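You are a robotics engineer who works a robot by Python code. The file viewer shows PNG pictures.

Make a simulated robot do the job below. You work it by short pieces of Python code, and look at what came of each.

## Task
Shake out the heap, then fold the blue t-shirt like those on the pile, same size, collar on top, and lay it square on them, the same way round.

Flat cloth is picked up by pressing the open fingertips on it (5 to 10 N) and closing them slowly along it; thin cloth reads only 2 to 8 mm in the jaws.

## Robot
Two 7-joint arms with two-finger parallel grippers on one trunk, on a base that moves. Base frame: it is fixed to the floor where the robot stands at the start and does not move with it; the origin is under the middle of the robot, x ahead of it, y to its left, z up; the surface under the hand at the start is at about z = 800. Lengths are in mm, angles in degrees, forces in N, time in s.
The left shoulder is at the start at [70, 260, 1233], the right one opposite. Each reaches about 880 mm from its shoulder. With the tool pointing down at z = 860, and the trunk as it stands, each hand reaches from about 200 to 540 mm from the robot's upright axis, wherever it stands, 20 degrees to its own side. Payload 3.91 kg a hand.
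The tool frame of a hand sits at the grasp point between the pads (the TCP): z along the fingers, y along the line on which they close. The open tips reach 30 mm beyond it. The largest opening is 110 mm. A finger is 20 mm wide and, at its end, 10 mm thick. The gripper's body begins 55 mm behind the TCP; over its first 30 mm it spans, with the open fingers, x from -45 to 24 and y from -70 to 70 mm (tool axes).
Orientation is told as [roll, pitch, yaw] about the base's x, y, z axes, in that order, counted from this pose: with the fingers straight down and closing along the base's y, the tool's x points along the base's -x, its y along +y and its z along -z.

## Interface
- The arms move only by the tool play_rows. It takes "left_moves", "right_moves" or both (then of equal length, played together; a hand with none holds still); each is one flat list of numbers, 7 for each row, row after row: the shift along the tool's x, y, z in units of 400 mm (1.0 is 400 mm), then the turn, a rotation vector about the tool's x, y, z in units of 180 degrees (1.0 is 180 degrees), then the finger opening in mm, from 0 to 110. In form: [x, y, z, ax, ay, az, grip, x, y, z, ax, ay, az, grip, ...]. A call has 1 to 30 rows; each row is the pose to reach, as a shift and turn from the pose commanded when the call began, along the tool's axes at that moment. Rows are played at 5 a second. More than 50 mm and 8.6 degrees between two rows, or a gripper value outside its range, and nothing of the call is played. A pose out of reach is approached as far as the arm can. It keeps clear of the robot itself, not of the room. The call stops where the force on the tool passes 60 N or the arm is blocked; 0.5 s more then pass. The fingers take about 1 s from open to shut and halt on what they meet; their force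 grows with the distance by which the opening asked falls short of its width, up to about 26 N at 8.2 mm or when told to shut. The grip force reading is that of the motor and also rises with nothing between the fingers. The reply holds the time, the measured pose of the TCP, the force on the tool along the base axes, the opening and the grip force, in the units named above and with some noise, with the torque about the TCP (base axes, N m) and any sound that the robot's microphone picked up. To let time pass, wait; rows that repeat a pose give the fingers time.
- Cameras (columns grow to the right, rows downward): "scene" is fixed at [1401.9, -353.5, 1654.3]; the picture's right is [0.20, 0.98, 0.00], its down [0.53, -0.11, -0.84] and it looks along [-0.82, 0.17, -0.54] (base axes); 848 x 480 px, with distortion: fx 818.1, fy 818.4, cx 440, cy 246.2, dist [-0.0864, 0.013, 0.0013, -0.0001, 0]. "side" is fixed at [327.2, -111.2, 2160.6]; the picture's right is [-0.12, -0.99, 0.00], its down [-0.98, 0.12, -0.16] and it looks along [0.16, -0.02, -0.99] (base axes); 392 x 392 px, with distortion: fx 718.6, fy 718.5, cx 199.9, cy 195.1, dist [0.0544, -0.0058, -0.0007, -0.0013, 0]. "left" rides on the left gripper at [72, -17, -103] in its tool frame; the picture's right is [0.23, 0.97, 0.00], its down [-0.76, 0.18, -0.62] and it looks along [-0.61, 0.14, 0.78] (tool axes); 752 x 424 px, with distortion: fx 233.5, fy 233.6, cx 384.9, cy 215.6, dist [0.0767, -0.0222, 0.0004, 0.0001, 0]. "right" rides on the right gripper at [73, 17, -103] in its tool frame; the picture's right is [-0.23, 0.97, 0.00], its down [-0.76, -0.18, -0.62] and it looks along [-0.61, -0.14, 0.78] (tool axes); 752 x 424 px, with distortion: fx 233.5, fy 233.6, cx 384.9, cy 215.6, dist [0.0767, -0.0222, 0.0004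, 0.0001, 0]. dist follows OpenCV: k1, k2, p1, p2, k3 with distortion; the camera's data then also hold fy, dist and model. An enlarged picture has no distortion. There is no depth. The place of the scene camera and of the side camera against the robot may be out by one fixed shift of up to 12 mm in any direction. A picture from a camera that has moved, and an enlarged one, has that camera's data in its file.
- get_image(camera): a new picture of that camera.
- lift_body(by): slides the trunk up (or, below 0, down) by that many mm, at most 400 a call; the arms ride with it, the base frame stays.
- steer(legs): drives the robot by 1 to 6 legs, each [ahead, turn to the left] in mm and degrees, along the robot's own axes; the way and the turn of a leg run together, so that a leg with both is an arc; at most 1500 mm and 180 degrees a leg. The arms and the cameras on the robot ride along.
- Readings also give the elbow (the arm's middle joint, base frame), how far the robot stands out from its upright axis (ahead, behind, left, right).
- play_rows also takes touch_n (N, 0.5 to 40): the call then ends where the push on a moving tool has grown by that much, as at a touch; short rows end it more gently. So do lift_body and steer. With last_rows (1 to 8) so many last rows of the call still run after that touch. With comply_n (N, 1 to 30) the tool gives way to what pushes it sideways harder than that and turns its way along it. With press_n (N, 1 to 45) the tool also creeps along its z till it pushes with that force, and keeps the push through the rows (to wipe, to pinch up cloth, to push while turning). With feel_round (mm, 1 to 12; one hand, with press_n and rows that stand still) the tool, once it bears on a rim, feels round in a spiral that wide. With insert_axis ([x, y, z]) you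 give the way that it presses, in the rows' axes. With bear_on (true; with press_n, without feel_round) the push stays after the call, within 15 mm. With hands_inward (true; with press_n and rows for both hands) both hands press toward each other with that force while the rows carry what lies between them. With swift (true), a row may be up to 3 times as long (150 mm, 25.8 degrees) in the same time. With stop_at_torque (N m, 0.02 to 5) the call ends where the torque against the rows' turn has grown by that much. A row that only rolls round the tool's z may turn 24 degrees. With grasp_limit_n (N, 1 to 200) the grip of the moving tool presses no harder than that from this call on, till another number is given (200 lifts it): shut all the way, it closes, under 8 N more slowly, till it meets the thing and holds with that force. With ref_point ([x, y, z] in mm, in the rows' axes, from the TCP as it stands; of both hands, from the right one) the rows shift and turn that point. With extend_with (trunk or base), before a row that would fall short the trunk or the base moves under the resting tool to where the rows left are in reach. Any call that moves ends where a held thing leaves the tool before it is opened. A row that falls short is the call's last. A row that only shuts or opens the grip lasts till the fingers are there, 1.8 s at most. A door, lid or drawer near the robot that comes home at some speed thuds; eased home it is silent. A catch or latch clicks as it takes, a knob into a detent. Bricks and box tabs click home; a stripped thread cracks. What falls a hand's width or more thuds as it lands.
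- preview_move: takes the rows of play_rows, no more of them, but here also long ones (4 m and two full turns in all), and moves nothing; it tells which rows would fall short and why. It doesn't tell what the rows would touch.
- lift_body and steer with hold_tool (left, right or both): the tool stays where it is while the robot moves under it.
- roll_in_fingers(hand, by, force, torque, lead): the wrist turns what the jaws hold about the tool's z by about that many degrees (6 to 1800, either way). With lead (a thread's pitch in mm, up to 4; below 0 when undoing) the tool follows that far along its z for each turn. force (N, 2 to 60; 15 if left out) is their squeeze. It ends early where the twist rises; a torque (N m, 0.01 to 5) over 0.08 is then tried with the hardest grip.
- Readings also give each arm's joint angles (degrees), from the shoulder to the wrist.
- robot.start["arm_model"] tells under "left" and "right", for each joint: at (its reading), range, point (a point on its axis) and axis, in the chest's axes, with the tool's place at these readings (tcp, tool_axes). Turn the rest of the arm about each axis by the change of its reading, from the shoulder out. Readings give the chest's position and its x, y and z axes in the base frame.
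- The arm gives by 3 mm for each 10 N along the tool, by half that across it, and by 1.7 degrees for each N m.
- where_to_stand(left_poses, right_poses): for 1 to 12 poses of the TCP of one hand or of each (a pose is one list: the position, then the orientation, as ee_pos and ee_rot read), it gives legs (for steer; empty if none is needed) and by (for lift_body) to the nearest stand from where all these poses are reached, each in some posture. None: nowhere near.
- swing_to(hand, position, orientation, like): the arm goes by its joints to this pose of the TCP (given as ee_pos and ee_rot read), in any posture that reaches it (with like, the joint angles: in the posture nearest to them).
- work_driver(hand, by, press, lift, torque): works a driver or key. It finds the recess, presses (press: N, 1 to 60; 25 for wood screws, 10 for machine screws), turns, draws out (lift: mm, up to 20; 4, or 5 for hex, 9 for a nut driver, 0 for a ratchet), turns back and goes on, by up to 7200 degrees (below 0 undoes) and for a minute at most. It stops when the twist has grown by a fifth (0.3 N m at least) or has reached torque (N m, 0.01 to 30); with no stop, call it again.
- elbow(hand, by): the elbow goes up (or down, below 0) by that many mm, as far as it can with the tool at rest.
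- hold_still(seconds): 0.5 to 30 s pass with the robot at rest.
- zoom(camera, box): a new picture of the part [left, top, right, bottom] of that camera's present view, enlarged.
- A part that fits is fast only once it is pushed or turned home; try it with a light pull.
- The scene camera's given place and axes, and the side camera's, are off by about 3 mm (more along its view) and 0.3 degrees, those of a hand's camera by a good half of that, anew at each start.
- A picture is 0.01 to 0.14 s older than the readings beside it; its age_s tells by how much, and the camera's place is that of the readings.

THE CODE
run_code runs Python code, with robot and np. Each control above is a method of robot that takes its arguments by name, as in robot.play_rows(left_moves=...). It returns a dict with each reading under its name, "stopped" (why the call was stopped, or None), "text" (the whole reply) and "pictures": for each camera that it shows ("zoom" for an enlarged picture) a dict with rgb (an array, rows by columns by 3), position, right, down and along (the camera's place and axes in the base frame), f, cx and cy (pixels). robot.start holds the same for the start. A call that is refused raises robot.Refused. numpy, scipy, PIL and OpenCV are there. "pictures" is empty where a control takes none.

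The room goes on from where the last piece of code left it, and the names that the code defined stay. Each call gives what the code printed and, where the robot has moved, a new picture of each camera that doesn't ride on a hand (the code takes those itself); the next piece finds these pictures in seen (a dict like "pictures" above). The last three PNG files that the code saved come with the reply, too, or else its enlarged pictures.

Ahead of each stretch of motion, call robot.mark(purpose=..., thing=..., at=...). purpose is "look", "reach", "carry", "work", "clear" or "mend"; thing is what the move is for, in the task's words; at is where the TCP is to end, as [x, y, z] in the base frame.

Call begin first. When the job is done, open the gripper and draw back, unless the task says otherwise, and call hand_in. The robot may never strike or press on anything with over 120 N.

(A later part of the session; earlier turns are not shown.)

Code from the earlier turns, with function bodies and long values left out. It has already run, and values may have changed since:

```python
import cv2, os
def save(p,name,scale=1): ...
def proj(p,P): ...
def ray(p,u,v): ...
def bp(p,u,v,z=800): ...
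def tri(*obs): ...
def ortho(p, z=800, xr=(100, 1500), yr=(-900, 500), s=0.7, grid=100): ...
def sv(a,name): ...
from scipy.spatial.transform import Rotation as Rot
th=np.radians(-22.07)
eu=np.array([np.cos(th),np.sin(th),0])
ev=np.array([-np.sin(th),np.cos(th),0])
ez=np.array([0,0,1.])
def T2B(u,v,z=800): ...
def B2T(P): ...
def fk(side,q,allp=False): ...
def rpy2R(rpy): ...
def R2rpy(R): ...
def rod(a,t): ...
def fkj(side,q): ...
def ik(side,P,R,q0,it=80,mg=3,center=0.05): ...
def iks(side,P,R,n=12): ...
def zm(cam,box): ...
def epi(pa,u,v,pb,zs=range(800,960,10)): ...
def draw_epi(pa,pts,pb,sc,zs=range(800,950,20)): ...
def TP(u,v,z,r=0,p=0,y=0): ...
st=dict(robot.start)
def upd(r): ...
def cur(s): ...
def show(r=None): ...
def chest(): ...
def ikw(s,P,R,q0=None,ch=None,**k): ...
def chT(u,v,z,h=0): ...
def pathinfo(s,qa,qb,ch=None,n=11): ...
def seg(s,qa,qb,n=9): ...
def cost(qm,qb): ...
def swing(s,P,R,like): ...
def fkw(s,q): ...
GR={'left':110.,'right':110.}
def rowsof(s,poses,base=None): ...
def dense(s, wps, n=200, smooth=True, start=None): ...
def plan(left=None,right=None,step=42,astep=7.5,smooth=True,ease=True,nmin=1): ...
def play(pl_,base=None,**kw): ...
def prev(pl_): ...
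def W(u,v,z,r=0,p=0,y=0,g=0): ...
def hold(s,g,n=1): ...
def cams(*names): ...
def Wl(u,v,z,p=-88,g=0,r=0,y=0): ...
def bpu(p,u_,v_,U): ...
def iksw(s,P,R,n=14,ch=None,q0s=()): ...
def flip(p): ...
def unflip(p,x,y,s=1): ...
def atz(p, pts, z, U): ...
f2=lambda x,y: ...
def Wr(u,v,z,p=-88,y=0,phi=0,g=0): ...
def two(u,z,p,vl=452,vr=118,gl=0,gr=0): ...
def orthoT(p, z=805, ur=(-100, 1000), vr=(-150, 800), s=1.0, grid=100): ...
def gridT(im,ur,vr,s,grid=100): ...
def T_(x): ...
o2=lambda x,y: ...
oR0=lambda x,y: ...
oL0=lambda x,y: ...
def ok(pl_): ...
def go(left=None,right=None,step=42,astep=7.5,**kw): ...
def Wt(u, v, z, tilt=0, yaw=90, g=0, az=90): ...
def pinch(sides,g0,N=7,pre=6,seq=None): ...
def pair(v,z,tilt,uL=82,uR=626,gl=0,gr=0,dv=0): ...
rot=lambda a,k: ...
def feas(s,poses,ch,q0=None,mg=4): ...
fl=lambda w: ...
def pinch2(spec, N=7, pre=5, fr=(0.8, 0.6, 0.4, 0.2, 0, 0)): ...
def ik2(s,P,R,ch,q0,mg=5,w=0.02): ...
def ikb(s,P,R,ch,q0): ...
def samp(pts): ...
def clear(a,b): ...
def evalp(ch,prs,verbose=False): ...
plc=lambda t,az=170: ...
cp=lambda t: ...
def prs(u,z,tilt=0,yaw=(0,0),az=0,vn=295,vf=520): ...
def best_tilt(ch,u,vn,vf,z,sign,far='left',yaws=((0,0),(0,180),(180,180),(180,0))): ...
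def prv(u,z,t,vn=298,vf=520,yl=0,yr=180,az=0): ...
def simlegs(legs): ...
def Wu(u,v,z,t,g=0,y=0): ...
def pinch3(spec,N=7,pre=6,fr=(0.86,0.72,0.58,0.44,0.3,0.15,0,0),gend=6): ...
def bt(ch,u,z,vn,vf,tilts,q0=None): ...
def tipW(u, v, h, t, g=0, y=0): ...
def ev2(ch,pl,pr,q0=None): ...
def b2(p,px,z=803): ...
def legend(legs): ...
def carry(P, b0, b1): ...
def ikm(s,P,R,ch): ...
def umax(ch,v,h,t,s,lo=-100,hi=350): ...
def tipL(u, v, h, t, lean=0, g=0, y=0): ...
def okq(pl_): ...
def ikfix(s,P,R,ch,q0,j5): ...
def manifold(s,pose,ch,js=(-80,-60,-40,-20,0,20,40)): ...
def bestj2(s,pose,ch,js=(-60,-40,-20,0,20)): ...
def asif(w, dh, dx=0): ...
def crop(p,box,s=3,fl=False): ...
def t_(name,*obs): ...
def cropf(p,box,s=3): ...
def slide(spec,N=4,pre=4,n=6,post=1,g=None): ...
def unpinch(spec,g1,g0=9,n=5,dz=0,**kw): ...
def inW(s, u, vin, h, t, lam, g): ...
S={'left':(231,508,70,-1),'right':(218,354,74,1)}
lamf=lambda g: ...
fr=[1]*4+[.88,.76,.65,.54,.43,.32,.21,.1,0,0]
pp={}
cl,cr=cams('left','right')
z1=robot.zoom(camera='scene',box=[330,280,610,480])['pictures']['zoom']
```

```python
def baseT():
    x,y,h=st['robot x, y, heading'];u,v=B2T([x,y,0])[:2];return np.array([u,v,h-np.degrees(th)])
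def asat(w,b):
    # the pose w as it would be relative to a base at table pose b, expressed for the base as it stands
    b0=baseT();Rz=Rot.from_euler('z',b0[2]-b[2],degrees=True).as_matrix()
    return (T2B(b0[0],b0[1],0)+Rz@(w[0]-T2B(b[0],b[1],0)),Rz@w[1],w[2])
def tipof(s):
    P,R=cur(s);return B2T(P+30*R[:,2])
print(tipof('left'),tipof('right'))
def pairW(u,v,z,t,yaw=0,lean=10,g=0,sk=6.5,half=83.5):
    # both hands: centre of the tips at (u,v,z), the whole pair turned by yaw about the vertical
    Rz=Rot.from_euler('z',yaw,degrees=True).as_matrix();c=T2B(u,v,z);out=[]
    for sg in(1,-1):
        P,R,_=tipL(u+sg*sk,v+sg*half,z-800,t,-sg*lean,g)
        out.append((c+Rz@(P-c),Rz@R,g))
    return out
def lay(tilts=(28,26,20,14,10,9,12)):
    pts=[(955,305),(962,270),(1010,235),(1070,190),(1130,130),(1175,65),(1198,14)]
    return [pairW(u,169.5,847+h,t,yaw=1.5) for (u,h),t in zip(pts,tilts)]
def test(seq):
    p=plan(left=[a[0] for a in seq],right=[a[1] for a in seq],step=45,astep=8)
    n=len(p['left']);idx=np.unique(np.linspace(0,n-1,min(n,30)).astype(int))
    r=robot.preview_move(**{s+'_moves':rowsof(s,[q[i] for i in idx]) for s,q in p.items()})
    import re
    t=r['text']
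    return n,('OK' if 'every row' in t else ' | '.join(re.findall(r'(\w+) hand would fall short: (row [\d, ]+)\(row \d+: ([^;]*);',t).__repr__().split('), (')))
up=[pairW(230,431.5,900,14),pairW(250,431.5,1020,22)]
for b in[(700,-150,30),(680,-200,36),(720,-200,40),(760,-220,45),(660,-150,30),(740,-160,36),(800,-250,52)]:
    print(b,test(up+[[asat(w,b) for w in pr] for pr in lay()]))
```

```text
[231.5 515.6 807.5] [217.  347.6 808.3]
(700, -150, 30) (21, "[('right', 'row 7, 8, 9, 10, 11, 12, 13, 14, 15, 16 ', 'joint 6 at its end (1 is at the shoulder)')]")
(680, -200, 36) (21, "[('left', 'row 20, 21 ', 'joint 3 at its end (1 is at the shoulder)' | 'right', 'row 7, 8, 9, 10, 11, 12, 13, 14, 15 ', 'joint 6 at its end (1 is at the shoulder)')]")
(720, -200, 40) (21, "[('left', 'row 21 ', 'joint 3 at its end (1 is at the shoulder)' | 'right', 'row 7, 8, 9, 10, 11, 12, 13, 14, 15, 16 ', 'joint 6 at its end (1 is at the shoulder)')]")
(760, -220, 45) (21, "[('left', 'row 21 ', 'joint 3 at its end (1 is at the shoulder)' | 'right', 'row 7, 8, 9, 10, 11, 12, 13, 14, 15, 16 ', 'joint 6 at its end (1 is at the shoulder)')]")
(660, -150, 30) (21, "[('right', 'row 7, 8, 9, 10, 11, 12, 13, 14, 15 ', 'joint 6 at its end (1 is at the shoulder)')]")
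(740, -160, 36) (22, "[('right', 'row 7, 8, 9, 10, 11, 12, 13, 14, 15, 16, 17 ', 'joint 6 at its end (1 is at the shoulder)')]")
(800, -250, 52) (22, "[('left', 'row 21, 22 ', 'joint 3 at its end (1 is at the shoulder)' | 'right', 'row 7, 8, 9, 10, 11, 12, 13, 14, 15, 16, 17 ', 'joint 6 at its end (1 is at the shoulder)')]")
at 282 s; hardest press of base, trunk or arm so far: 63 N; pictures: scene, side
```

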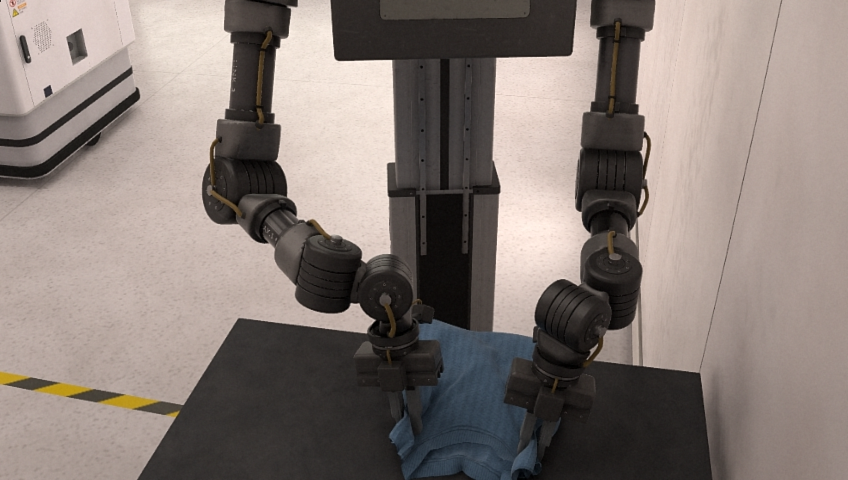

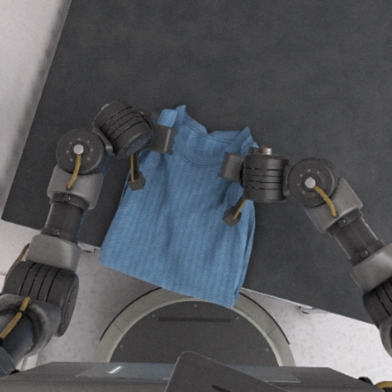

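```python
def tract(b,hand,du):
    # base pose after the point 'hand' (table u,v), riding on the base, has gone du along u
    b=np.array(b,float);h=np.radians(b[2]);d=np.array(hand)-b[:2];a=d@[np.cos(h),np.sin(h)];l=d@[-np.sin(h),np.cos(h)];S=0
    for k in range(100):
        s=du/100;w=-s*np.sin(h)/a;f=s*np.cos(h)+w*l
        b[:2]+=f*np.array([np.cos(h+w/2),np.sin(h+w/2)]);h+=w;S+=f
    return np.array([b[0],b[1],np.degrees(h)]),S
def seqfor(E,u1,h1,t1,tl,yaw=1.5):
    # drive from touchdown (u=960) to u1 at height h1, then arms only
    S,_=tract(E,(u1,169.5),960-u1)
    dyaw=S[2]-E[2]
    hov=pairW(960,169.5,847+305,t1+3,yaw=yaw+dyaw/2);low=pairW(960,169.5,847+h1,t1,yaw=yaw+dyaw/2)
    pts=[(u1+(1198-u1)*f,h1+(14-h1)*g) for f,g in((.35,.25),(.65,.52),(.87,.78),(1,1))]
    return S,[[asat(w,S) for w in pr] for pr in(hov,low)]+[[asat(w,E) for w in pairW(u,169.5,847+h,t,yaw=yaw)] for (u,h),t in zip(pts,tl)]
up=[pairW(235,431.5,900,20),pairW(290,431.5,1020,35)]
for E in[(700,-150,30),(670,-150,28),(680,-150,32),(660,-150,25),(690,-190,34)]:
    for u1,h1,t1,tl in((1060,225,42,(34,26,18,12)),(1090,200,40,(32,25,18,13)),(1030,240,48,(38,28,18,12))):
        S,sq=seqfor(E,u1,h1,t1,tl)
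        print(E,u1,S.round(),test(up+sq))
```

```text
(700, -150, 30) 1060 [ 639. -190.   37.] (19, "[('right', 'row 8, 9, 10, 11, 12, 13, 14 ', 'joint 6 at its end (1 is at the shoulder)')]")
(700, -150, 30) 1090 [ 621. -203.   38.] (18, "[('right', 'row 8, 9, 10, 11, 12, 13 ', 'joint 6 at its end (1 is at the shoulder)')]")
(700, -150, 30) 1030 [ 658. -177.   35.] (20, "[('right', 'row 8, 9, 10, 11, 12, 13, 14, 15 ', 'joint 6 at its end (1 is at the shoulder)')]")
(670, -150, 28) 1060 [ 605. -189.   34.] (19, "[('right', 'row 8, 9, 10, 11, 12, 13 ', 'joint 6 at its end (1 is at the shoulder)')]")
(670, -150, 28) 1090 [ 585. -202.   35.] (18, "[('right', 'row 8, 9, 10, 11, 12 ', 'joint 6 at its end (1 is at the shoulder)')]")
(670, -150, 28) 1030 [ 625. -176.   32.] (20, "[('right', 'row 8, 9, 10, 11, 12, 13, 14 ', 'joint 6 at its end (1 is at the shoulder)')]")
(680, -150, 32) 1060 [ 620. -192.   39.] (19, "[('right', 'row 8, 9, 10, 11, 12, 13 ', 'joint 6 at its end (1 is at the shoulder)')]")
(680, -150, 32) 1090 [ 602. -207.   40.] (18, "[('right', 'row 8, 9, 10, 11, 12 ', 'joint 6 at its end (1 is at the shoulder)')]")
(680, -150, 32) 1030 [ 638. -178.   37.] (20, "[('right', 'row 8, 9, 10, 11, 12, 13, 14 ', 'joint 6 at its end (1 is at the shoulder)')]")
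(660, -150, 25) 1060 [ 591. -186.   30.] (19, "[('right', 'row 8, 9, 10, 11, 12, 13 ', 'joint 6 at its end (1 is at the shoulder)')]")
(660, -150, 25) 1090 [ 570. -198.   32.] (18, "[('right', 'row 8, 9, 10, 11, 12 ', 'joint 6 at its end (1 is at the shoulder)')]")
(660, -150, 25) 1030 [ 612. -174.   29.] (20, "[('right', 'row 8, 9, 10, 11, 12, 13, 14 ', 'joint 6 at its end (1 is at the shoulder)')]")
(690, -190, 34) 1060 [ 635. -232.   41.] (19, "[('right', 'row 8, 9, 10, 11, 12, 13 ', 'joint 6 at its end (1 is at the shoulder)')]")
(690, -190, 34) 1090 [ 618. -246.   43.] (18, "[('right', 'row 8, 9, 10, 11, 12 ', 'joint 6 at its end (1 is at the shoulder)')]")
(690, -190, 34) 1030 [ 652. -218.   39.] (20, "[('right', 'row 8, 9, 10, 11, 12, 13, 14 ', 'joint 6 at its end (1 is at the shoulder)')]")
at 282 s; hardest press of base, trunk or arm so far: 63 N; pictures: scene, side
```

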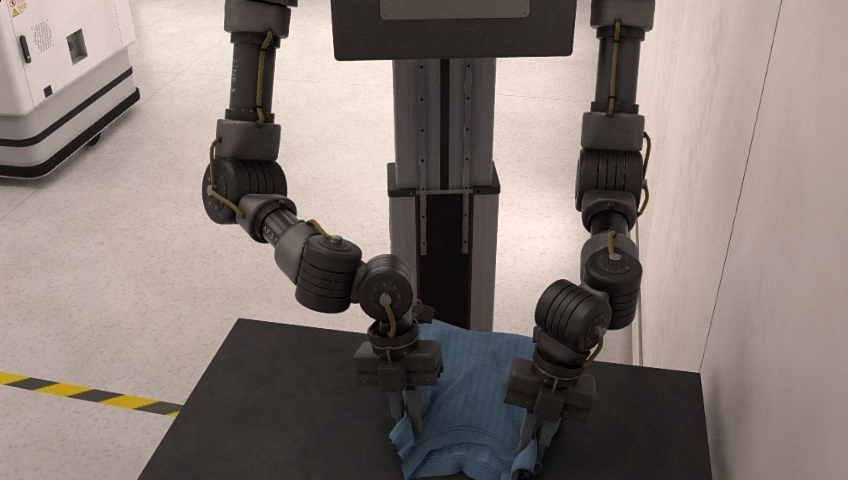

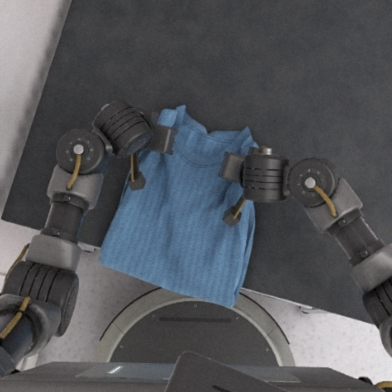

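```python
def follow(s,seq,ch,q0):
    out=[]
    for w in seq:
        q,e,pts=ik2(s,w[0],w[1],ch,q0,mg=3);q0=q;out.append((q,e,pts))
    return out
def rep(S,prs,cz=1420,verbose=True):
    ch=chT(S[0],S[1],cz,S[2]);o={}
    for k,s in enumerate(('left','right')):
        o[s]=follow(s,[p[k] for p in prs],ch,[30,5,-30,80,-10,-80,40])
    for i in range(len(prs)):
        l,r_=o['left'][i],o['right'][i]
        print('    L',l[0].round().astype(int),round(l[1]),' R',r_[0].round().astype(int),round(r_[1]),'clr',round(clear(l[2],r_[2])))
for S in[(520,-230,35),(470,-200,28),(430,-180,24),(500,-270,42),(560,-200,32)]:
    print(S)
    rep(S,[pairW(960,169.5,1150,t,yaw=y) for t,y in((30,0),(45,0),(60,0),(45,10),(60,10))])
```

```text
(520, -230, 35)
    L [  39  -13    3   96   27 -112  -51] 14  R [  40   -3  -53  106    0 -112   87] 40 clr 48
    L [  36  -13    1  100   59 -110  -79] 0  R [  49    2  -70  105    0 -112  101] 43 clr 26
    L [  35  -13    3  104   81 -112 -101] 21  R [  58    2  -87  102    0 -112  114] 55 clr 8
    L [  31  -13   -2  108   50 -105  -62] 0  R [  48    3  -68  108    0 -112   92] 18 clr 38
    L [  30  -13   -4  112   81 -102  -89] 21  R [  59    5  -88  107    0 -112  109] 26 clr 15
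(470, -200, 28)
    L [  39  -13    8   96   18 -112  -41] 6  R [  41   -7  -50  100    0 -112   79] 20 clr 56
    L [  36  -13    4  102   54 -106  -73] 0  R [  50   -1  -68  101    0 -112   95] 17 clr 22
    L [  35  -13    4  105   81 -107  -98] 22  R [  60    0  -87   99    0 -112  110] 26 clr -1
    L [  30  -13    1  110   42 -101  -51] 0  R [  47    0  -63  104   -2 -110   85] 0 clr 41
    L [ 30 -13  -3 113  81 -97 -86] 21  R [  58    3  -83  103   -8 -111  108] 0 clr 3
(430, -180, 24)
    L [  57  -13   43   64  -81 -107   33] 54  R [  43   -9  -46   95    0 -112   73] 3 clr 78
    L [ 38 -13  29  94 -81 -81  41] 39  R [  50   -3  -65   97   -2 -111   91] 0 clr 71
    L [ 36  31 -25 105 -51 -41  78] 0  R [  60   -1  -86   96    0 -112  107] 3 clr 72
    L [ 73  42 -75 106 -54 -36 125] 0  R [  47    0  -60  101   -2 -104   78] 0 clr 78
    L [ 48  42 -54 113 -32 -50  95] 0  R [  59    4  -82  101   -7 -104  105] 0 clr 72
(500, -270, 42)
    L [ 63 -13  35  46 -81 -98  30] 21  R [  41    0  -47  102    0 -112   87] 36 clr 93
    L [ 48 -13  26  70 -81 -77  32] 26  R [  50    5  -66  101    0 -112  101] 39 clr 78
    L [ 48  25 -38  88 -50 -24  70] 0  R [  58    6  -83   98    0 -112  113] 50 clr 65
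    L [ 82  31 -90  92 -41 -18 112] 0  R [  48    7  -63  105    0 -112   92] 14 clr 78
    L [ 59  34 -65  98 -31 -31  89] 0  R [  59    9  -84  103    0 -112  109] 22 clr 71
(560, -200, 32)
    L [  28  -13    4  112   20 -112  -44] 35  R [  37   -2  -58  112    0 -112   90] 54 clr 50
    L [  27  -13    3  117   44 -112  -65] 8  R [  48    2  -75  111    0 -112  104] 59 clr 38
    L [  26  -13    3  118   81 -112  -99] 1  R [  57    2  -91  108    0 -112  116] 73 clr 20
    L [  23  -13    2  123   34 -109  -49] 0  R [  47    3  -73  114    0 -112   95] 34 clr 57
    L [  22  -13   -2  125   81 -102  -90] 2  R [  59    4  -92  113    0 -112  112] 44 clr 27
at 282 s; hardest press of base, trunk or arm so far: 63 N; pictures: none, as the robot has not moved
```

```python
def tipX(u,v,z,t,lean=0,g=0,y=0):
    R=Rot.from_euler('z',y,degrees=True).as_matrix()@Rot.from_rotvec(-ev*np.radians(t)).as_matrix()@Rot.from_rotvec(eu*np.radians(lean)).as_matrix()@Wu(u,v,900,0,g,0)[1]
    return (T2B(u,v,z)-30*R[:,2],R,g)
print(np.round(tipX(0,0,0,20)[1]-Wu(0,0,0,20)[1],3).max())
def pairX(u,v,z,t,ll=10,lr=10,yaw=0,g=0,sk=7,half=84,tr=None):
    Rz=Rot.from_euler('z',yaw,degrees=True).as_matrix();c=T2B(u,v,z);out=[]
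    for sg,l,tt in((1,-ll,t),(-1,lr,t if tr is None else tr)):
        P,R,_=tipX(u+sg*sk,v+sg*half,z,tt,l,g);out.append((c+Rz@(P-c),Rz@R,g))
    return out
for S in[(690,-160,32),(630,-190,34),(560,-200,32)]:
    print(S)
    rep(S,[pairX(960,169.5,1150,t,ll,lr) for t,ll,lr in((45,10,30),(45,0,45),(60,0,45),(45,-10,60),(60,-10,60),(75,0,50))])
```

```text
0.0
(690, -160, 32)
    L [  17   20  -33  141   81 -112  -62] 39  R [   6  -13  -44  136  -72 -112  116] 48 clr 88
    L [  17   20  -31  141   72 -112  -55] 26  R [   8  -11  -48  138  -81 -112  128] 5 clr 93
    L [   9  -11    2  141   70 -112  -96] 26  R [  18   -4  -58  138  -81 -112  132] 33 clr 72
    L [   9  -13    3  141   14 -111  -46] 31  R [  61    4 -105  139  -42 -108  167] 0 clr 74
    L [   8  -13    1  141   74 -105 -100] 40  R [  36    4  -79  138  -81 -112  158] 9 clr 67
    L [   9  -13    4  141   81 -112 -108] 44  R [  30    2  -71  137  -81 -112  137] 50 clr 71
(630, -190, 34)
    L [  18  -13    2  128   42 -112  -71] 35  R [  52    6  -89  128    0 -112  113] 25 clr 56
    L [  17  -13    2  131   31 -112  -61] 7  R [  53    9  -90  133  -18 -106  130] 0 clr 70
    L [  17  -13    1  132   70 -111  -97] 0  R [  76    0 -121  130   -1 -112  139] 9 clr 67
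    L [  14   -4  -10  134   24 -105  -41] 0  R [ 41   9 -68 136 -81 -95 169] 5 clr 99
    L [ 12 -13  -8 136  71 -95 -92] 0  R [  47    8  -82  133  -81 -107  169] 4 clr 70
    L [  16  -13    2  135   81 -112 -107] 36  R [  88  -10 -137  128    0 -112  147] 25 clr 76
(560, -200, 32)
    L [ 65  48 -65 114 -54 -21 102] 0  R [  46    6  -75  123   -8 -110  104] 0 clr 116
    L [  89   46 -101  120  -41  -33  117] 0  R [ 54  16 -84 128 -14 -92 121] 0 clr 114
    L [ 50  51 -62 122 -30 -41  85] 0  R [  72    9 -108  126  -21 -101  144] 0 clr 114
    L [  99   37 -116  123  -44  -45  135] 0  R [ 103   -2 -144  129   11  -81  169] 20 clr 99
    L [ 50  47 -65 126 -28 -58  85] 0  R [ 100   -8 -144  128    0  -94  169] 19 clr 99
    L [ 20  42 -36 121 -14 -33  52] 0  R [  83    0 -126  123  -27 -109  160] 0 clr 115
at 282 s; hardest press of base, trunk or arm so far: 63 N; pictures: none, as the robot has not moved
```

```python
def shz(w,dz): return (w[0]+ez*dz,w[1],w[2])
def layX(t0,lr0,tE,ll0=10):
    return [pairX(u,169.5,847+h,t,ll,lr,yaw=1.5) for u,h,t,ll,lr in(
      (1010,215,t0-2,ll0,lr0-2),(1070,180,t0-6,ll0,lr0*.75),(1130,125,(t0+tE)/2,10,lr0*.5),(1175,62,tE+3,10,13),(1198,14,tE,10,10))]
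up=[pairX(235,431.5,900,20,10,14),pairX(290,431.5,1020,35,10,24)]
for E in[(600,-170,30),(620,-160,29),(620,-180,33),(590,-150,27),(640,-170,32)]:
    for t0,lr0 in((45,35),(45,45),(35,40)):
        hov=[asat(w,E) for w in pairX(960,169.5,1150,t0,10,lr0,yaw=1.5)]
        print(E,t0,lr0,test(up+[hov]+[[shz(asat(w,E),70) for w in pr] for pr in layX(t0,lr0,20)]))
```

```text
(600, -170, 30) 45 35 (19, 'OK')
(600, -170, 30) 45 45 (19, "[('right', 'row 8, 9, 10, 11, 12, 13, 14, 15 ', 'joint 5, 7 at its end (1 is at the shoulder)')]")
(600, -170, 30) 35 40 (19, "[('right', 'row 7, 8, 9, 10, 11, 12, 13, 14, 15, 16 ', 'joint 5, 7 at its end (1 is at the shoulder)')]")
(620, -160, 29) 45 35 (19, 'OK')
(620, -160, 29) 45 45 (19, "[('right', 'row 8, 9, 10, 11, 12, 13, 14, 15, 16 ', 'joint 5, 7 at its end (1 is at the shoulder)')]")
(620, -160, 29) 35 40 (19, 'OK')
(620, -180, 33) 45 35 (19, 'OK')
(620, -180, 33) 45 45 (19, "[('right', 'row 8, 9, 10, 11, 12, 13, 14, 15, 16, 17 ', 'joint 5, 7 at its end (1 is at the shoulder)')]")
(620, -180, 33) 35 40 (19, 'OK')
(590, -150, 27) 45 35 (19, 'OK')
(590, -150, 27) 45 45 (19, "[('right', 'row 8, 9, 10, 11, 12, 13, 14, 15 ', 'joint 5, 7 at its end (1 is at the shoulder)')]")
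(590, -150, 27) 35 40 (19, "[('right', 'row 8, 9, 10, 11, 12, 13, 14, 15 ', 'joint 5, 7 at its end (1 is at the shoulder)')]")
(640, -170, 32) 45 35 (19, "[('right', 'row 11 ', 'joint 6 at its end (1 is at the shoulder)')]")
(640, -170, 32) 45 45 (19, 'OK')
(640, -170, 32) 35 40 (19, 'OK')
at 282 s; hardest press of base, trunk or arm so far: 63 N; pictures: scene, side
```

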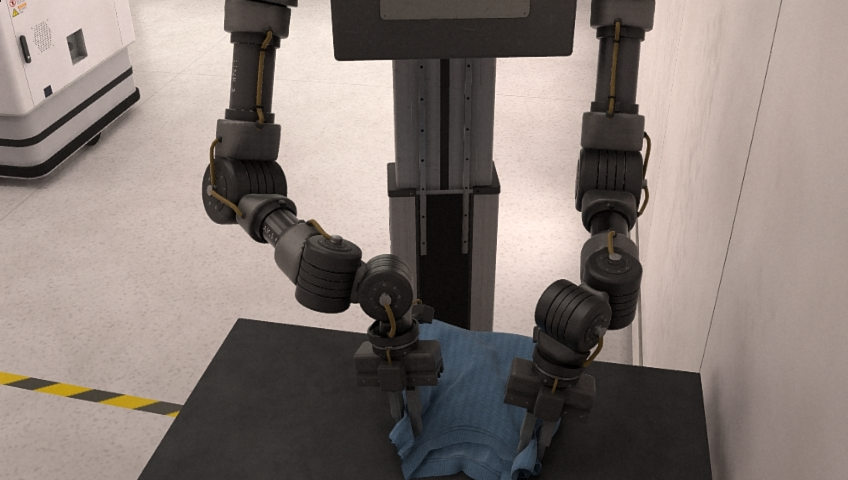

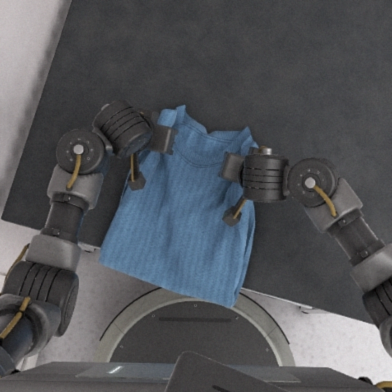

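```python
lift=[pairX(228,431.5,850,15,10,10),pairX(255,428,930,22,10,13),pairX(320,422,1030,28,10,16),pairX(385,418,1112,32,10,18)]
ch=chest()
for k,s in enumerate(('left','right')):
    for q,e,pts in follow(s,[p[k] for p in lift],ch,st[s+'_joint angles']): print(s,q.round(),round(e),B2T(pts[1]).round())
print(test(lift))
robot.mark(purpose="carry",thing="folded blue t-shirt: lift it by the collar end",at=list(T2B(370,418,1136)))
r=go(left=[p[0] for p in lift[:2]],right=[p[1] for p in lift[:2]],step=28,astep=5)
cl,cr=cams('left','right')
sv(np.hstack([flip(cl),flip(cr)]),'b.png')
z1=robot.zoom(camera='scene',box=[330,280,610,480])['pictures']['zoom'];save(z1,'a.png',1.0)
```

```text
left [ 12. -13.  -6.  83.  -3. -83.  -5.] 0 [-131.  526. 1054.]
left [ 17. -13.   2.  90. -52. -87.  35.] 0 [-100.  537. 1065.]
left [ 33. -13.   3.  84. -81. -87.  67.] 10 [ -14.  559. 1115.]
left [ 47. -13.   1.  74. -81. -86.  71.] 8 [  49.  574. 1179.]
right [  5.  -0. -26.  96.  -1. -82.  40.] 0 [ -72.  109. 1034.]
right [  6.   1. -25. 108.   3. -88.  35.] 0 [ -60.  104. 1036.]
right [ 15.  -3. -18. 113.   8. -96.  21.] 0 [ -12.  141. 1052.]
right [  26.   -7.  -11.  110.   11. -101.   12.] 0 [  51.  176. 1086.]
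(9, 'OK')
6 rows: every row is in reach
stopped: None t 283.8
left T [250.6 517.2 953.8] rpy [ -9.8 -21.7   0.1] F [-1.9 -0.1 -0.8] w 10.7 gf 25.2 q [ 20.4 -10.2   1.4  86.8 -71.6 -85.2  56.8] el [ -81.2  559.5 1069. ]
right T [238.5 336.9 953.8] rpy [ 12.7 -21.8  -0.1] F [ 0.5  0.6 -0.1] w 9.4 gf 26.1 q [ 11.2  -5.2  -6.2 102.8 -73.6 -89.3  91.8] el [ -33.2  143.  1044. ]
base [-256.7  316.7] 14.2 chest z 1407.4 out [570.0, 280.0, 330.0, 320.0]
["left joints allow a turn about the tool's z of: [330.0, 0.0]", "right joints allow a turn about the tool's z of: [200.0, -270.0]", 'hardest press of base, trunk or arm so far: 63 N', 'stops so far: 4']
at 284 s; hardest press of base, trunk or arm so far: 63 N; pictures: scene, side, b.png, a.png
```

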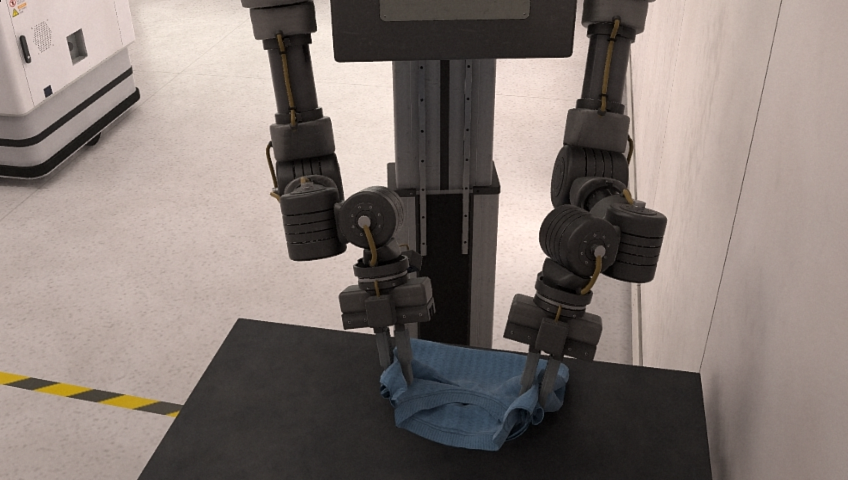

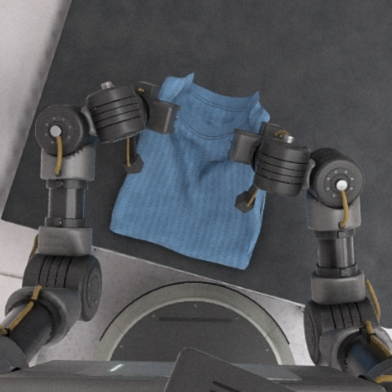

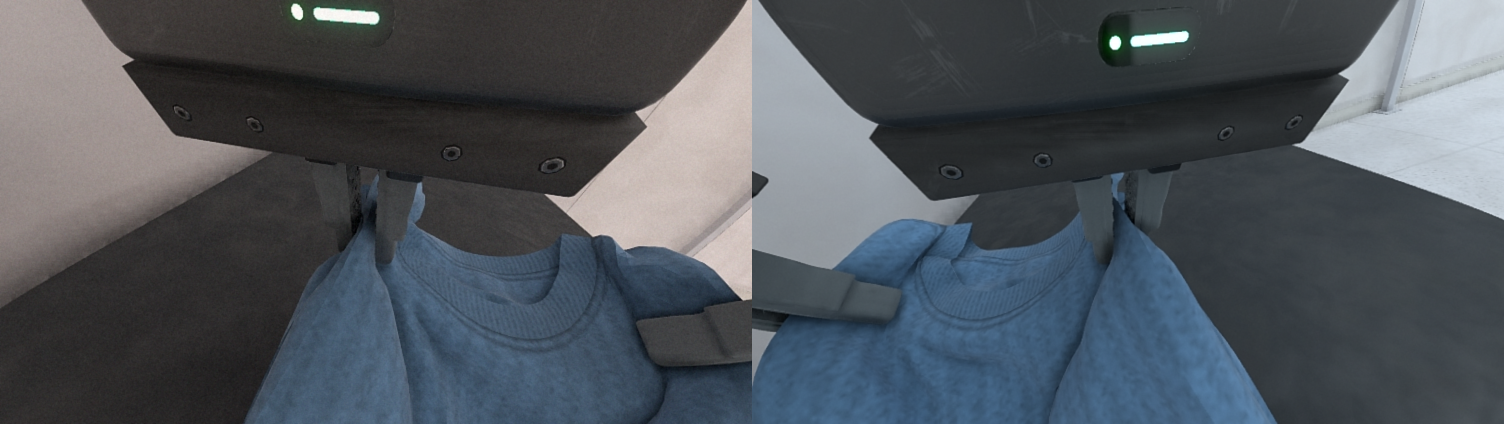

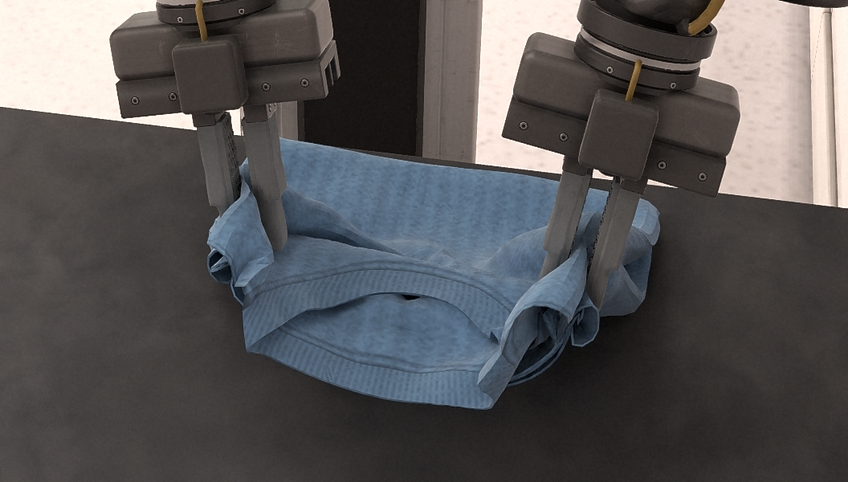

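```python
lift2=[pairX(320,422,1030,28,6,15),pairX(385,418,1112,32,4,18)]
ch=chest()
for k,s in enumerate(('left','right')):
    for q,e,pts in follow(s,[p[k] for p in lift2],ch,st[s+'_joint angles']): print(s,q.round(),round(e),B2T(pts[1]).round())
r=go(left=[p[0] for p in lift2],right=[p[1] for p in lift2],step=30,astep=5)
cl,cr=cams('left','right')
sv(np.hstack([flip(cl),flip(cr)]),'b.png')
z1=robot.zoom(camera='scene',box=[300,240,700,480])['pictures']['zoom'];save(z1,'a.png',1.0)
```

```text
left [ 33. -13.  -0.  85. -81. -91.  70.] 8 [ -11.  558. 1114.]
left [ 47. -13.  -3.  75. -81. -90.  76.] 6 [  52.  572. 1179.]
right [ 16.  -2. -20. 113.   8. -97.  24.] 0 [  -4.  134. 1051.]
right [  26.   -6.  -11.  110.   11. -101.   12.] 0 [  53.  175. 1085.]
9 rows: every row is in reach
stopped: stopped in row 1 (left hand): the arm was blocked (forearm on something outside); the commanded pose is now the measured one t 286.5
left T [250.1 513.2 952.5] rpy [-10.3 -22.    0.1] F [-1.9 -0.2 -0.3] w 10.7 gf 25.2 q [ 38.7  14.3 -46.3  86.3 -73.  -53.6 104.7] el [ -27.1  716.3 1131. ]
right T [238.7 337.3 954.3] rpy [ 12.7 -21.8  -0.1] F [0.  0.6 0.4] w 9.4 gf 26.1 q [ 11.3  -4.9  -6.7 102.7 -73.4 -89.1  92.2] el [ -32.   140.2 1045. ]
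base [-256.7  316.7] 14.2 chest z 1408.3 out [560.0, 280.0, 410.0, 320.0]
["left joints allow a turn about the tool's z of: [330.0, -110.0]", "right joints allow a turn about the tool's z of: [200.0, -270.0]", 'the left forearm leant on something, up to 32 N', 'hardest press of base, trunk or arm so far: 63 N', 'stops so far: 5', 'stopped in row 1 (left hand): the arm was blocked (forearm on something outside); the commanded pose is now the measured one']
at 287 s; hardest press of base, trunk or arm so far: 63 N; pictures: scene, side, b.png, a.png
```

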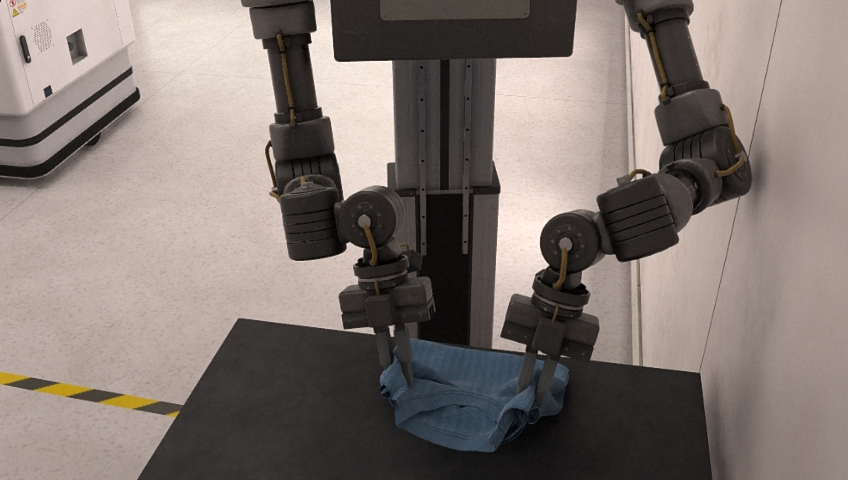

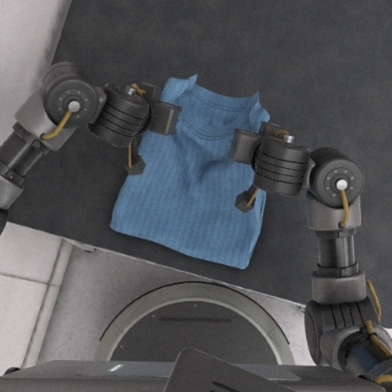

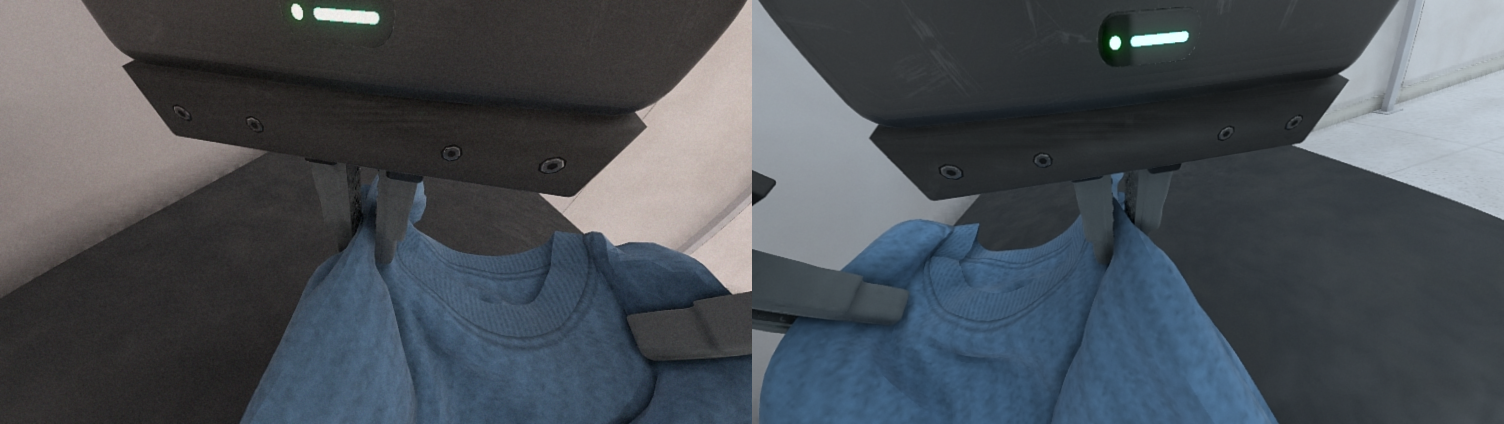

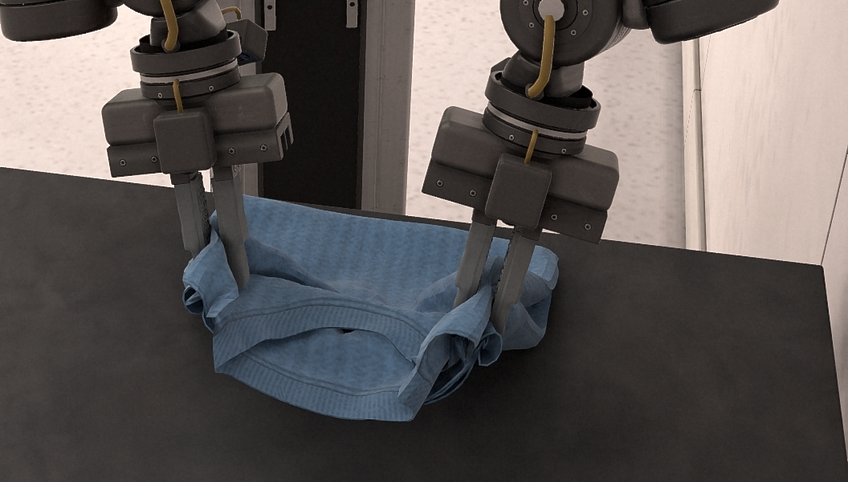

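```python
robot.mark(purpose="mend",thing="left elbow away from the wall",at=list(cur('left')[0]))
r=upd(robot.elbow(hand='left',by=-48));show(r)
if B2T(st['left_elbow'])[1]<660:
    r=upd(robot.steer(legs=[[-175,1.0]],hold_tool='both'));show(r)
def maxv(s,w,ch,q0):
    q,e,pts=ik2(s,w[0],w[1],ch,q0,mg=3);sh,el,wr=pts[0],pts[1],pts[3]
    # worst case over all postures: take the shortest shoulder-to-wrist span that the wrist offsets allow
    out=[]
    for j5 in(-80,-60,-40,-20,0,20,40):
        for qq in([45,-8,-5,50,j5,-90,20-j5],[60,15,-70,50,j5,-45,80-j5]):
            q2,e2,el2=ikfix(s,w[0],w[1],ch,qq,j5)
            if e2<2 and q2[1]>-15: out.append(el2[1])
    return q.round(),round(e),(round(max(out)) if out else None)
ch=chest()
for pr in[pairX(262,415,1000,20,4,10),pairX(280,410,1060,17,2,10),pairX(300,408,1108,15,2,10)]:
    print(maxv('left',pr[0],ch,st['left_joint angles']),maxv('right',pr[1],ch,st['right_joint angles'])[:2])
```

```text
stopped: None t 288.2
left T [249.8 512.7 952.9] rpy [-10.4 -21.9   0.1] F [-1.8  0.1 -0.6] w 10.7 gf 25.7 q [ 28.    2.7 -19.7  84.3 -81.3 -69.7  87.4] el [ -56.3  641.9 1088. ]
right T [238.5 337.3 954.3] rpy [ 12.7 -21.9  -0.1] F [-0.1  0.8  0.5] w 9.4 gf 25.6 q [ 11.3  -5.   -6.5 102.8 -73.5 -89.2  92. ] el [ -32.4  141.2 1045. ]
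base [-256.7  316.7] 14.2 chest z 1408.0 out [560.0, 280.0, 330.0, 320.0]
['hardest press of base, trunk or arm so far: 63 N', 'stops so far: 5']
stopped: None t 292.5
left T [248.9 515.2 952.3] rpy [-10.4 -22.1   0.5] F [-2.   0.1 -0.7] w 10.7 gf 26.3 q [ 56.6  -3.8 -29.3  25.9 -42.5 -44.9  47.3] el [ -98.6  589.1 1223. ]
right T [238.6 339.6 954.4] rpy [ 12.6 -21.7  -0. ] F [0.1 1.1 0.6] w 9.4 gf 26.3 q [ 38.9   5.1 -27.   65.4 -47.1 -66.5  85. ] el [ -33.5   87.9 1131. ]
base [-425.3  269.7] 15.4 chest z 1407.7 out [740.0, 280.0, 320.0, 350.0]
['hardest press of base, trunk or arm so far: 63 N', 'stops so far: 5']
(array([ 49., -13.,  -9.,  48., -12., -78.,  12.]), 0, 573) (array([ 33.,  -7., -12.,  79.,   1., -91.,  26.]), 0)
(array([ 61., -13., -10.,  38., -28., -81.,  29.]), 0, 555) (array([  40.,   -8.,   -8.,   78.,    5., -100.,   21.]), 0)
(array([ 76., -13., -13.,  16., -38., -72.,  40.]), 6, None) (array([  48.,   -8.,   -6.,   74.,    6., -105.,   19.]), 0)
at 293 s; hardest press of base, trunk or arm so far: 63 N; pictures: scene, side
```

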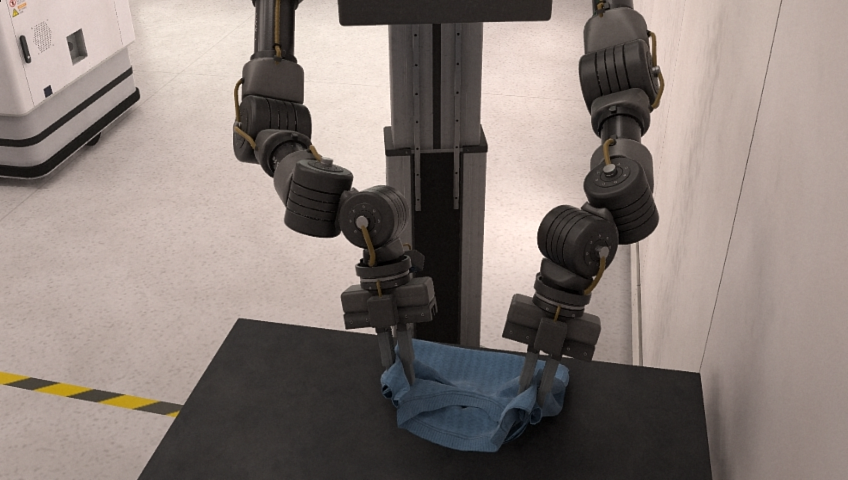

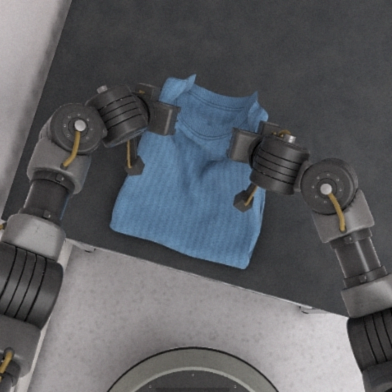

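```python
lift2=[pairX(264,424,1020,22,8,13),pairX(282,420,1108,22,6,13)]
ch=chest()
mv=[maxv('left',pr[0],ch,st['left_joint angles']) for pr in lift2];print(mv)
if all(m[2] is not None and m[2]<690 for m in mv):
    robot.mark(purpose="carry",thing="folded blue t-shirt: lift it by the collar end",at=list(T2B(271,420,1136)))
    r=go(left=[p[0] for p in lift2],right=[p[1] for p in lift2],step=30,astep=5)
    cl,cr=cams('left','right')
    sv(np.hstack([flip(cl),flip(cr)]),'b.png')
    z1=robot.zoom(camera='scene',box=[300,240,700,480])['pictures']['zoom'];save(z1,'a.png',1.0)
```

```text
[(array([ 49., -13.,  -2.,  52., -18., -80.,  11.]), 0, 611), (array([ 58., -13.,  -1.,  50., -35., -87.,  29.]), 0, 591)]
8 rows: every row is in reach
stopped: None t 294.8
left T [ 277.8  507.5 1135.9] rpy [ -6.1 -21.8  -0.1] F [-1.5 -0.4 -0.5] w 10.7 gf 26.4 q [ 69.9  -6.3 -18.6  32.6 -63.6 -66.   64.6] el [ -63.3  587.2 1306. ]
right T [ 263.4  329.7 1135.5] rpy [ 13.  -22.   -0.1] F [-0.1  0.5 -0.1] w 9.4 gf 26.0 q [  46.7  -15.3   16.3   77.   -64.4 -104.6   68.5] el [ -35.7  202.4 1177. ]
base [-425.2  269.7] 15.4 chest z 1407.9 out [770.0, 280.0, 320.0, 330.0]
["left joints allow a turn about the tool's z of: [320.0, -200.0]", "right joints allow a turn about the tool's z of: [200.0, -40.0]", 'hardest press of base, trunk or arm so far: 63 N', 'stops so far: 5']
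at 296 s; hardest press of base, trunk or arm so far: 63 N; pictures: scene, side, b.png, a.png
```

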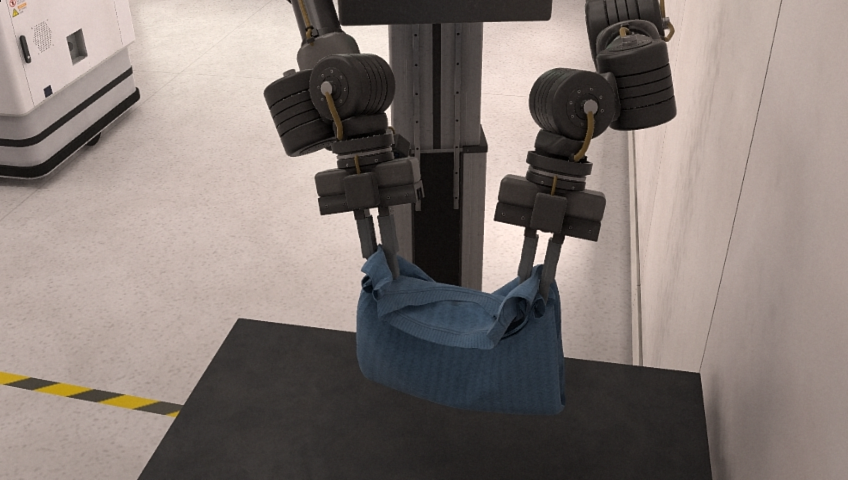

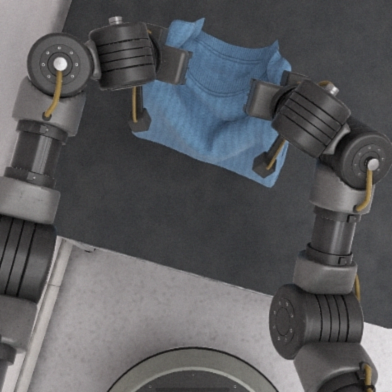

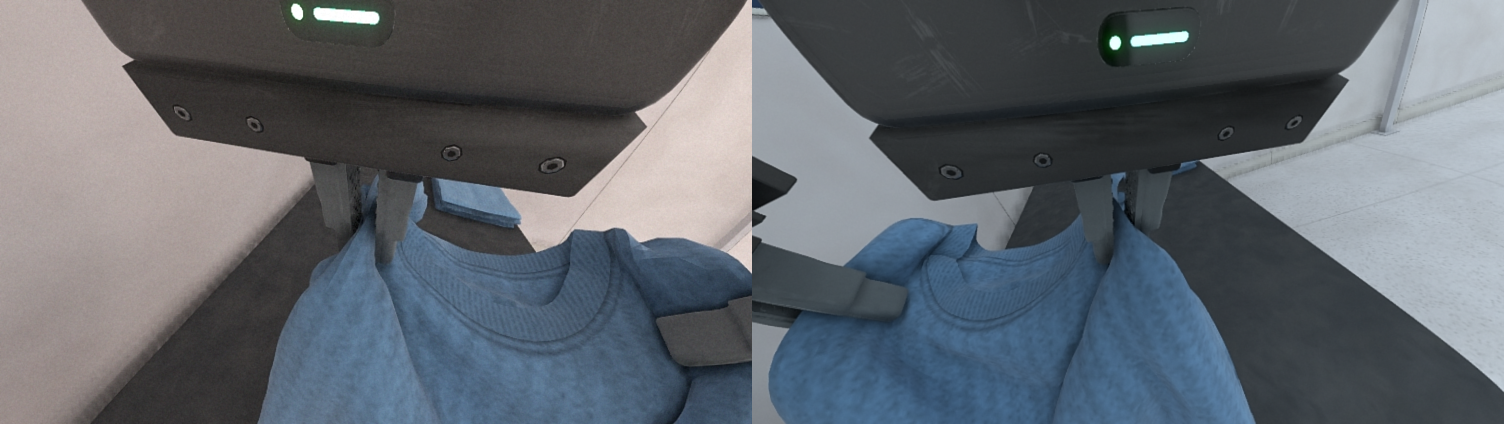

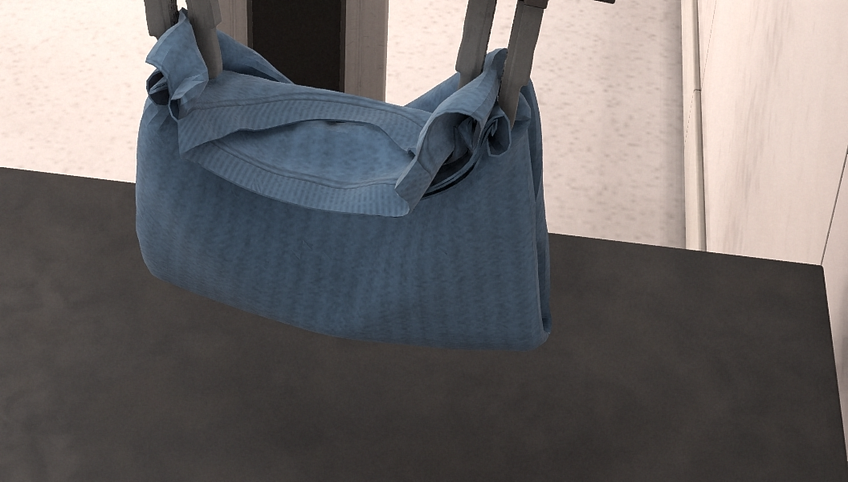

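```python
sd=seen['side']
t_('near',(z1,158,276),(sd,272,185))
t_('far',(z1,547,342),(sd,134,135))
for z in(830,850,870,890): print(z,B2T(bp(z1,158,276,z)).round(),B2T(bp(z1,547,345,z)).round(),B2T(bp(sd,272,185,z)).round())
print(tipof('left'),tipof('right'))
legsD=[[0,-75],[330,-5],[760,95],[190,0]]
simlegs(legsD)
```

```text
near [190. 287. 880.] [5.5, 5.5]
far [211. 556. 884.] [1.9, 1.9]
830 [137. 265. 830.] [158. 556. 830.] [199. 290. 830.]
850 [159. 272. 850.] [179. 556. 850.] [195. 291. 850.]
870 [180. 278. 870.] [200. 555. 870.] [191. 292. 870.]
890 [201. 285. 890.] [220. 555. 890.] [187. 293. 890.]
[ 288.9  504.2 1108.2] [ 274.4  336.5 1108.4]
leg end -425 270 -59.6
leg end -271 -22 -64.6
leg end 375 -221 30.4
leg end 539 -125 30.4
min dist to leg 296.0
at 296 s; hardest press of base, trunk or arm so far: 63 N; pictures: none, as the robot has not moved
```

```python
legsD=[[0,-81.4],[340,0],[645,77]]
simlegs(legsD)
robot.mark(purpose="carry",thing="folded blue t-shirt to the pile",at=list(T2B(1190,169,890)))
r=upd(robot.steer(legs=legsD));show(r)
cl,cr=cams('left','right')
sv(cv2.resize(np.ascontiguousarray(flip(cl)).astype(np.uint8),None,fx=2,fy=2,interpolation=cv2.INTER_CUBIC),'a.png')
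sv(flip(cr),'b.png')
sv(orthoT(cl,847,(850,1400),(-30,400),2,50),'c.png')
```

```text
leg end -425 270 -66.0
leg end -287 -41 -66.0
leg end 243 -317 11.0
min dist to leg 328.0
stopped: stopped in leg 3: the robot was blocked (the scanner: something stands in the base's way); the commanded pose is now the measured one t 304.4
left T [  99.9 -702.2 1135.7] rpy [ -6.1 -21.8 -78.4] F [-0.4  1.6 -0.7] w 10.3 gf 24.9 q [ 69.8  -6.3 -18.6  32.6 -63.6 -66.   64.6] el [ 109.2 -351.8 1306. ]
right T [ -76.9 -724.6 1134.8] rpy [ 13.  -22.  -78.4] F [ 0.8 -0.3 -0.5] w 9.2 gf 25.7 q [  46.6  -15.1   16.1   76.9  -64.3 -104.3   68.4] el [-262.5 -457.1 1177. ]
base [-273.8  -60.7] -63.1 chest z 1407.9 out [770.0, 280.0, 320.0, 330.0]
['hardest press of base, trunk or arm so far: 63 N', 'stops so far: 6', "stopped in leg 3: the robot was blocked (the scanner: something stands in the base's way); the commanded pose is now the measured one"]
at 305 s; hardest press of base, trunk or arm so far: 63 N; pictures: scene, side, a.png, b.png, c.png
```

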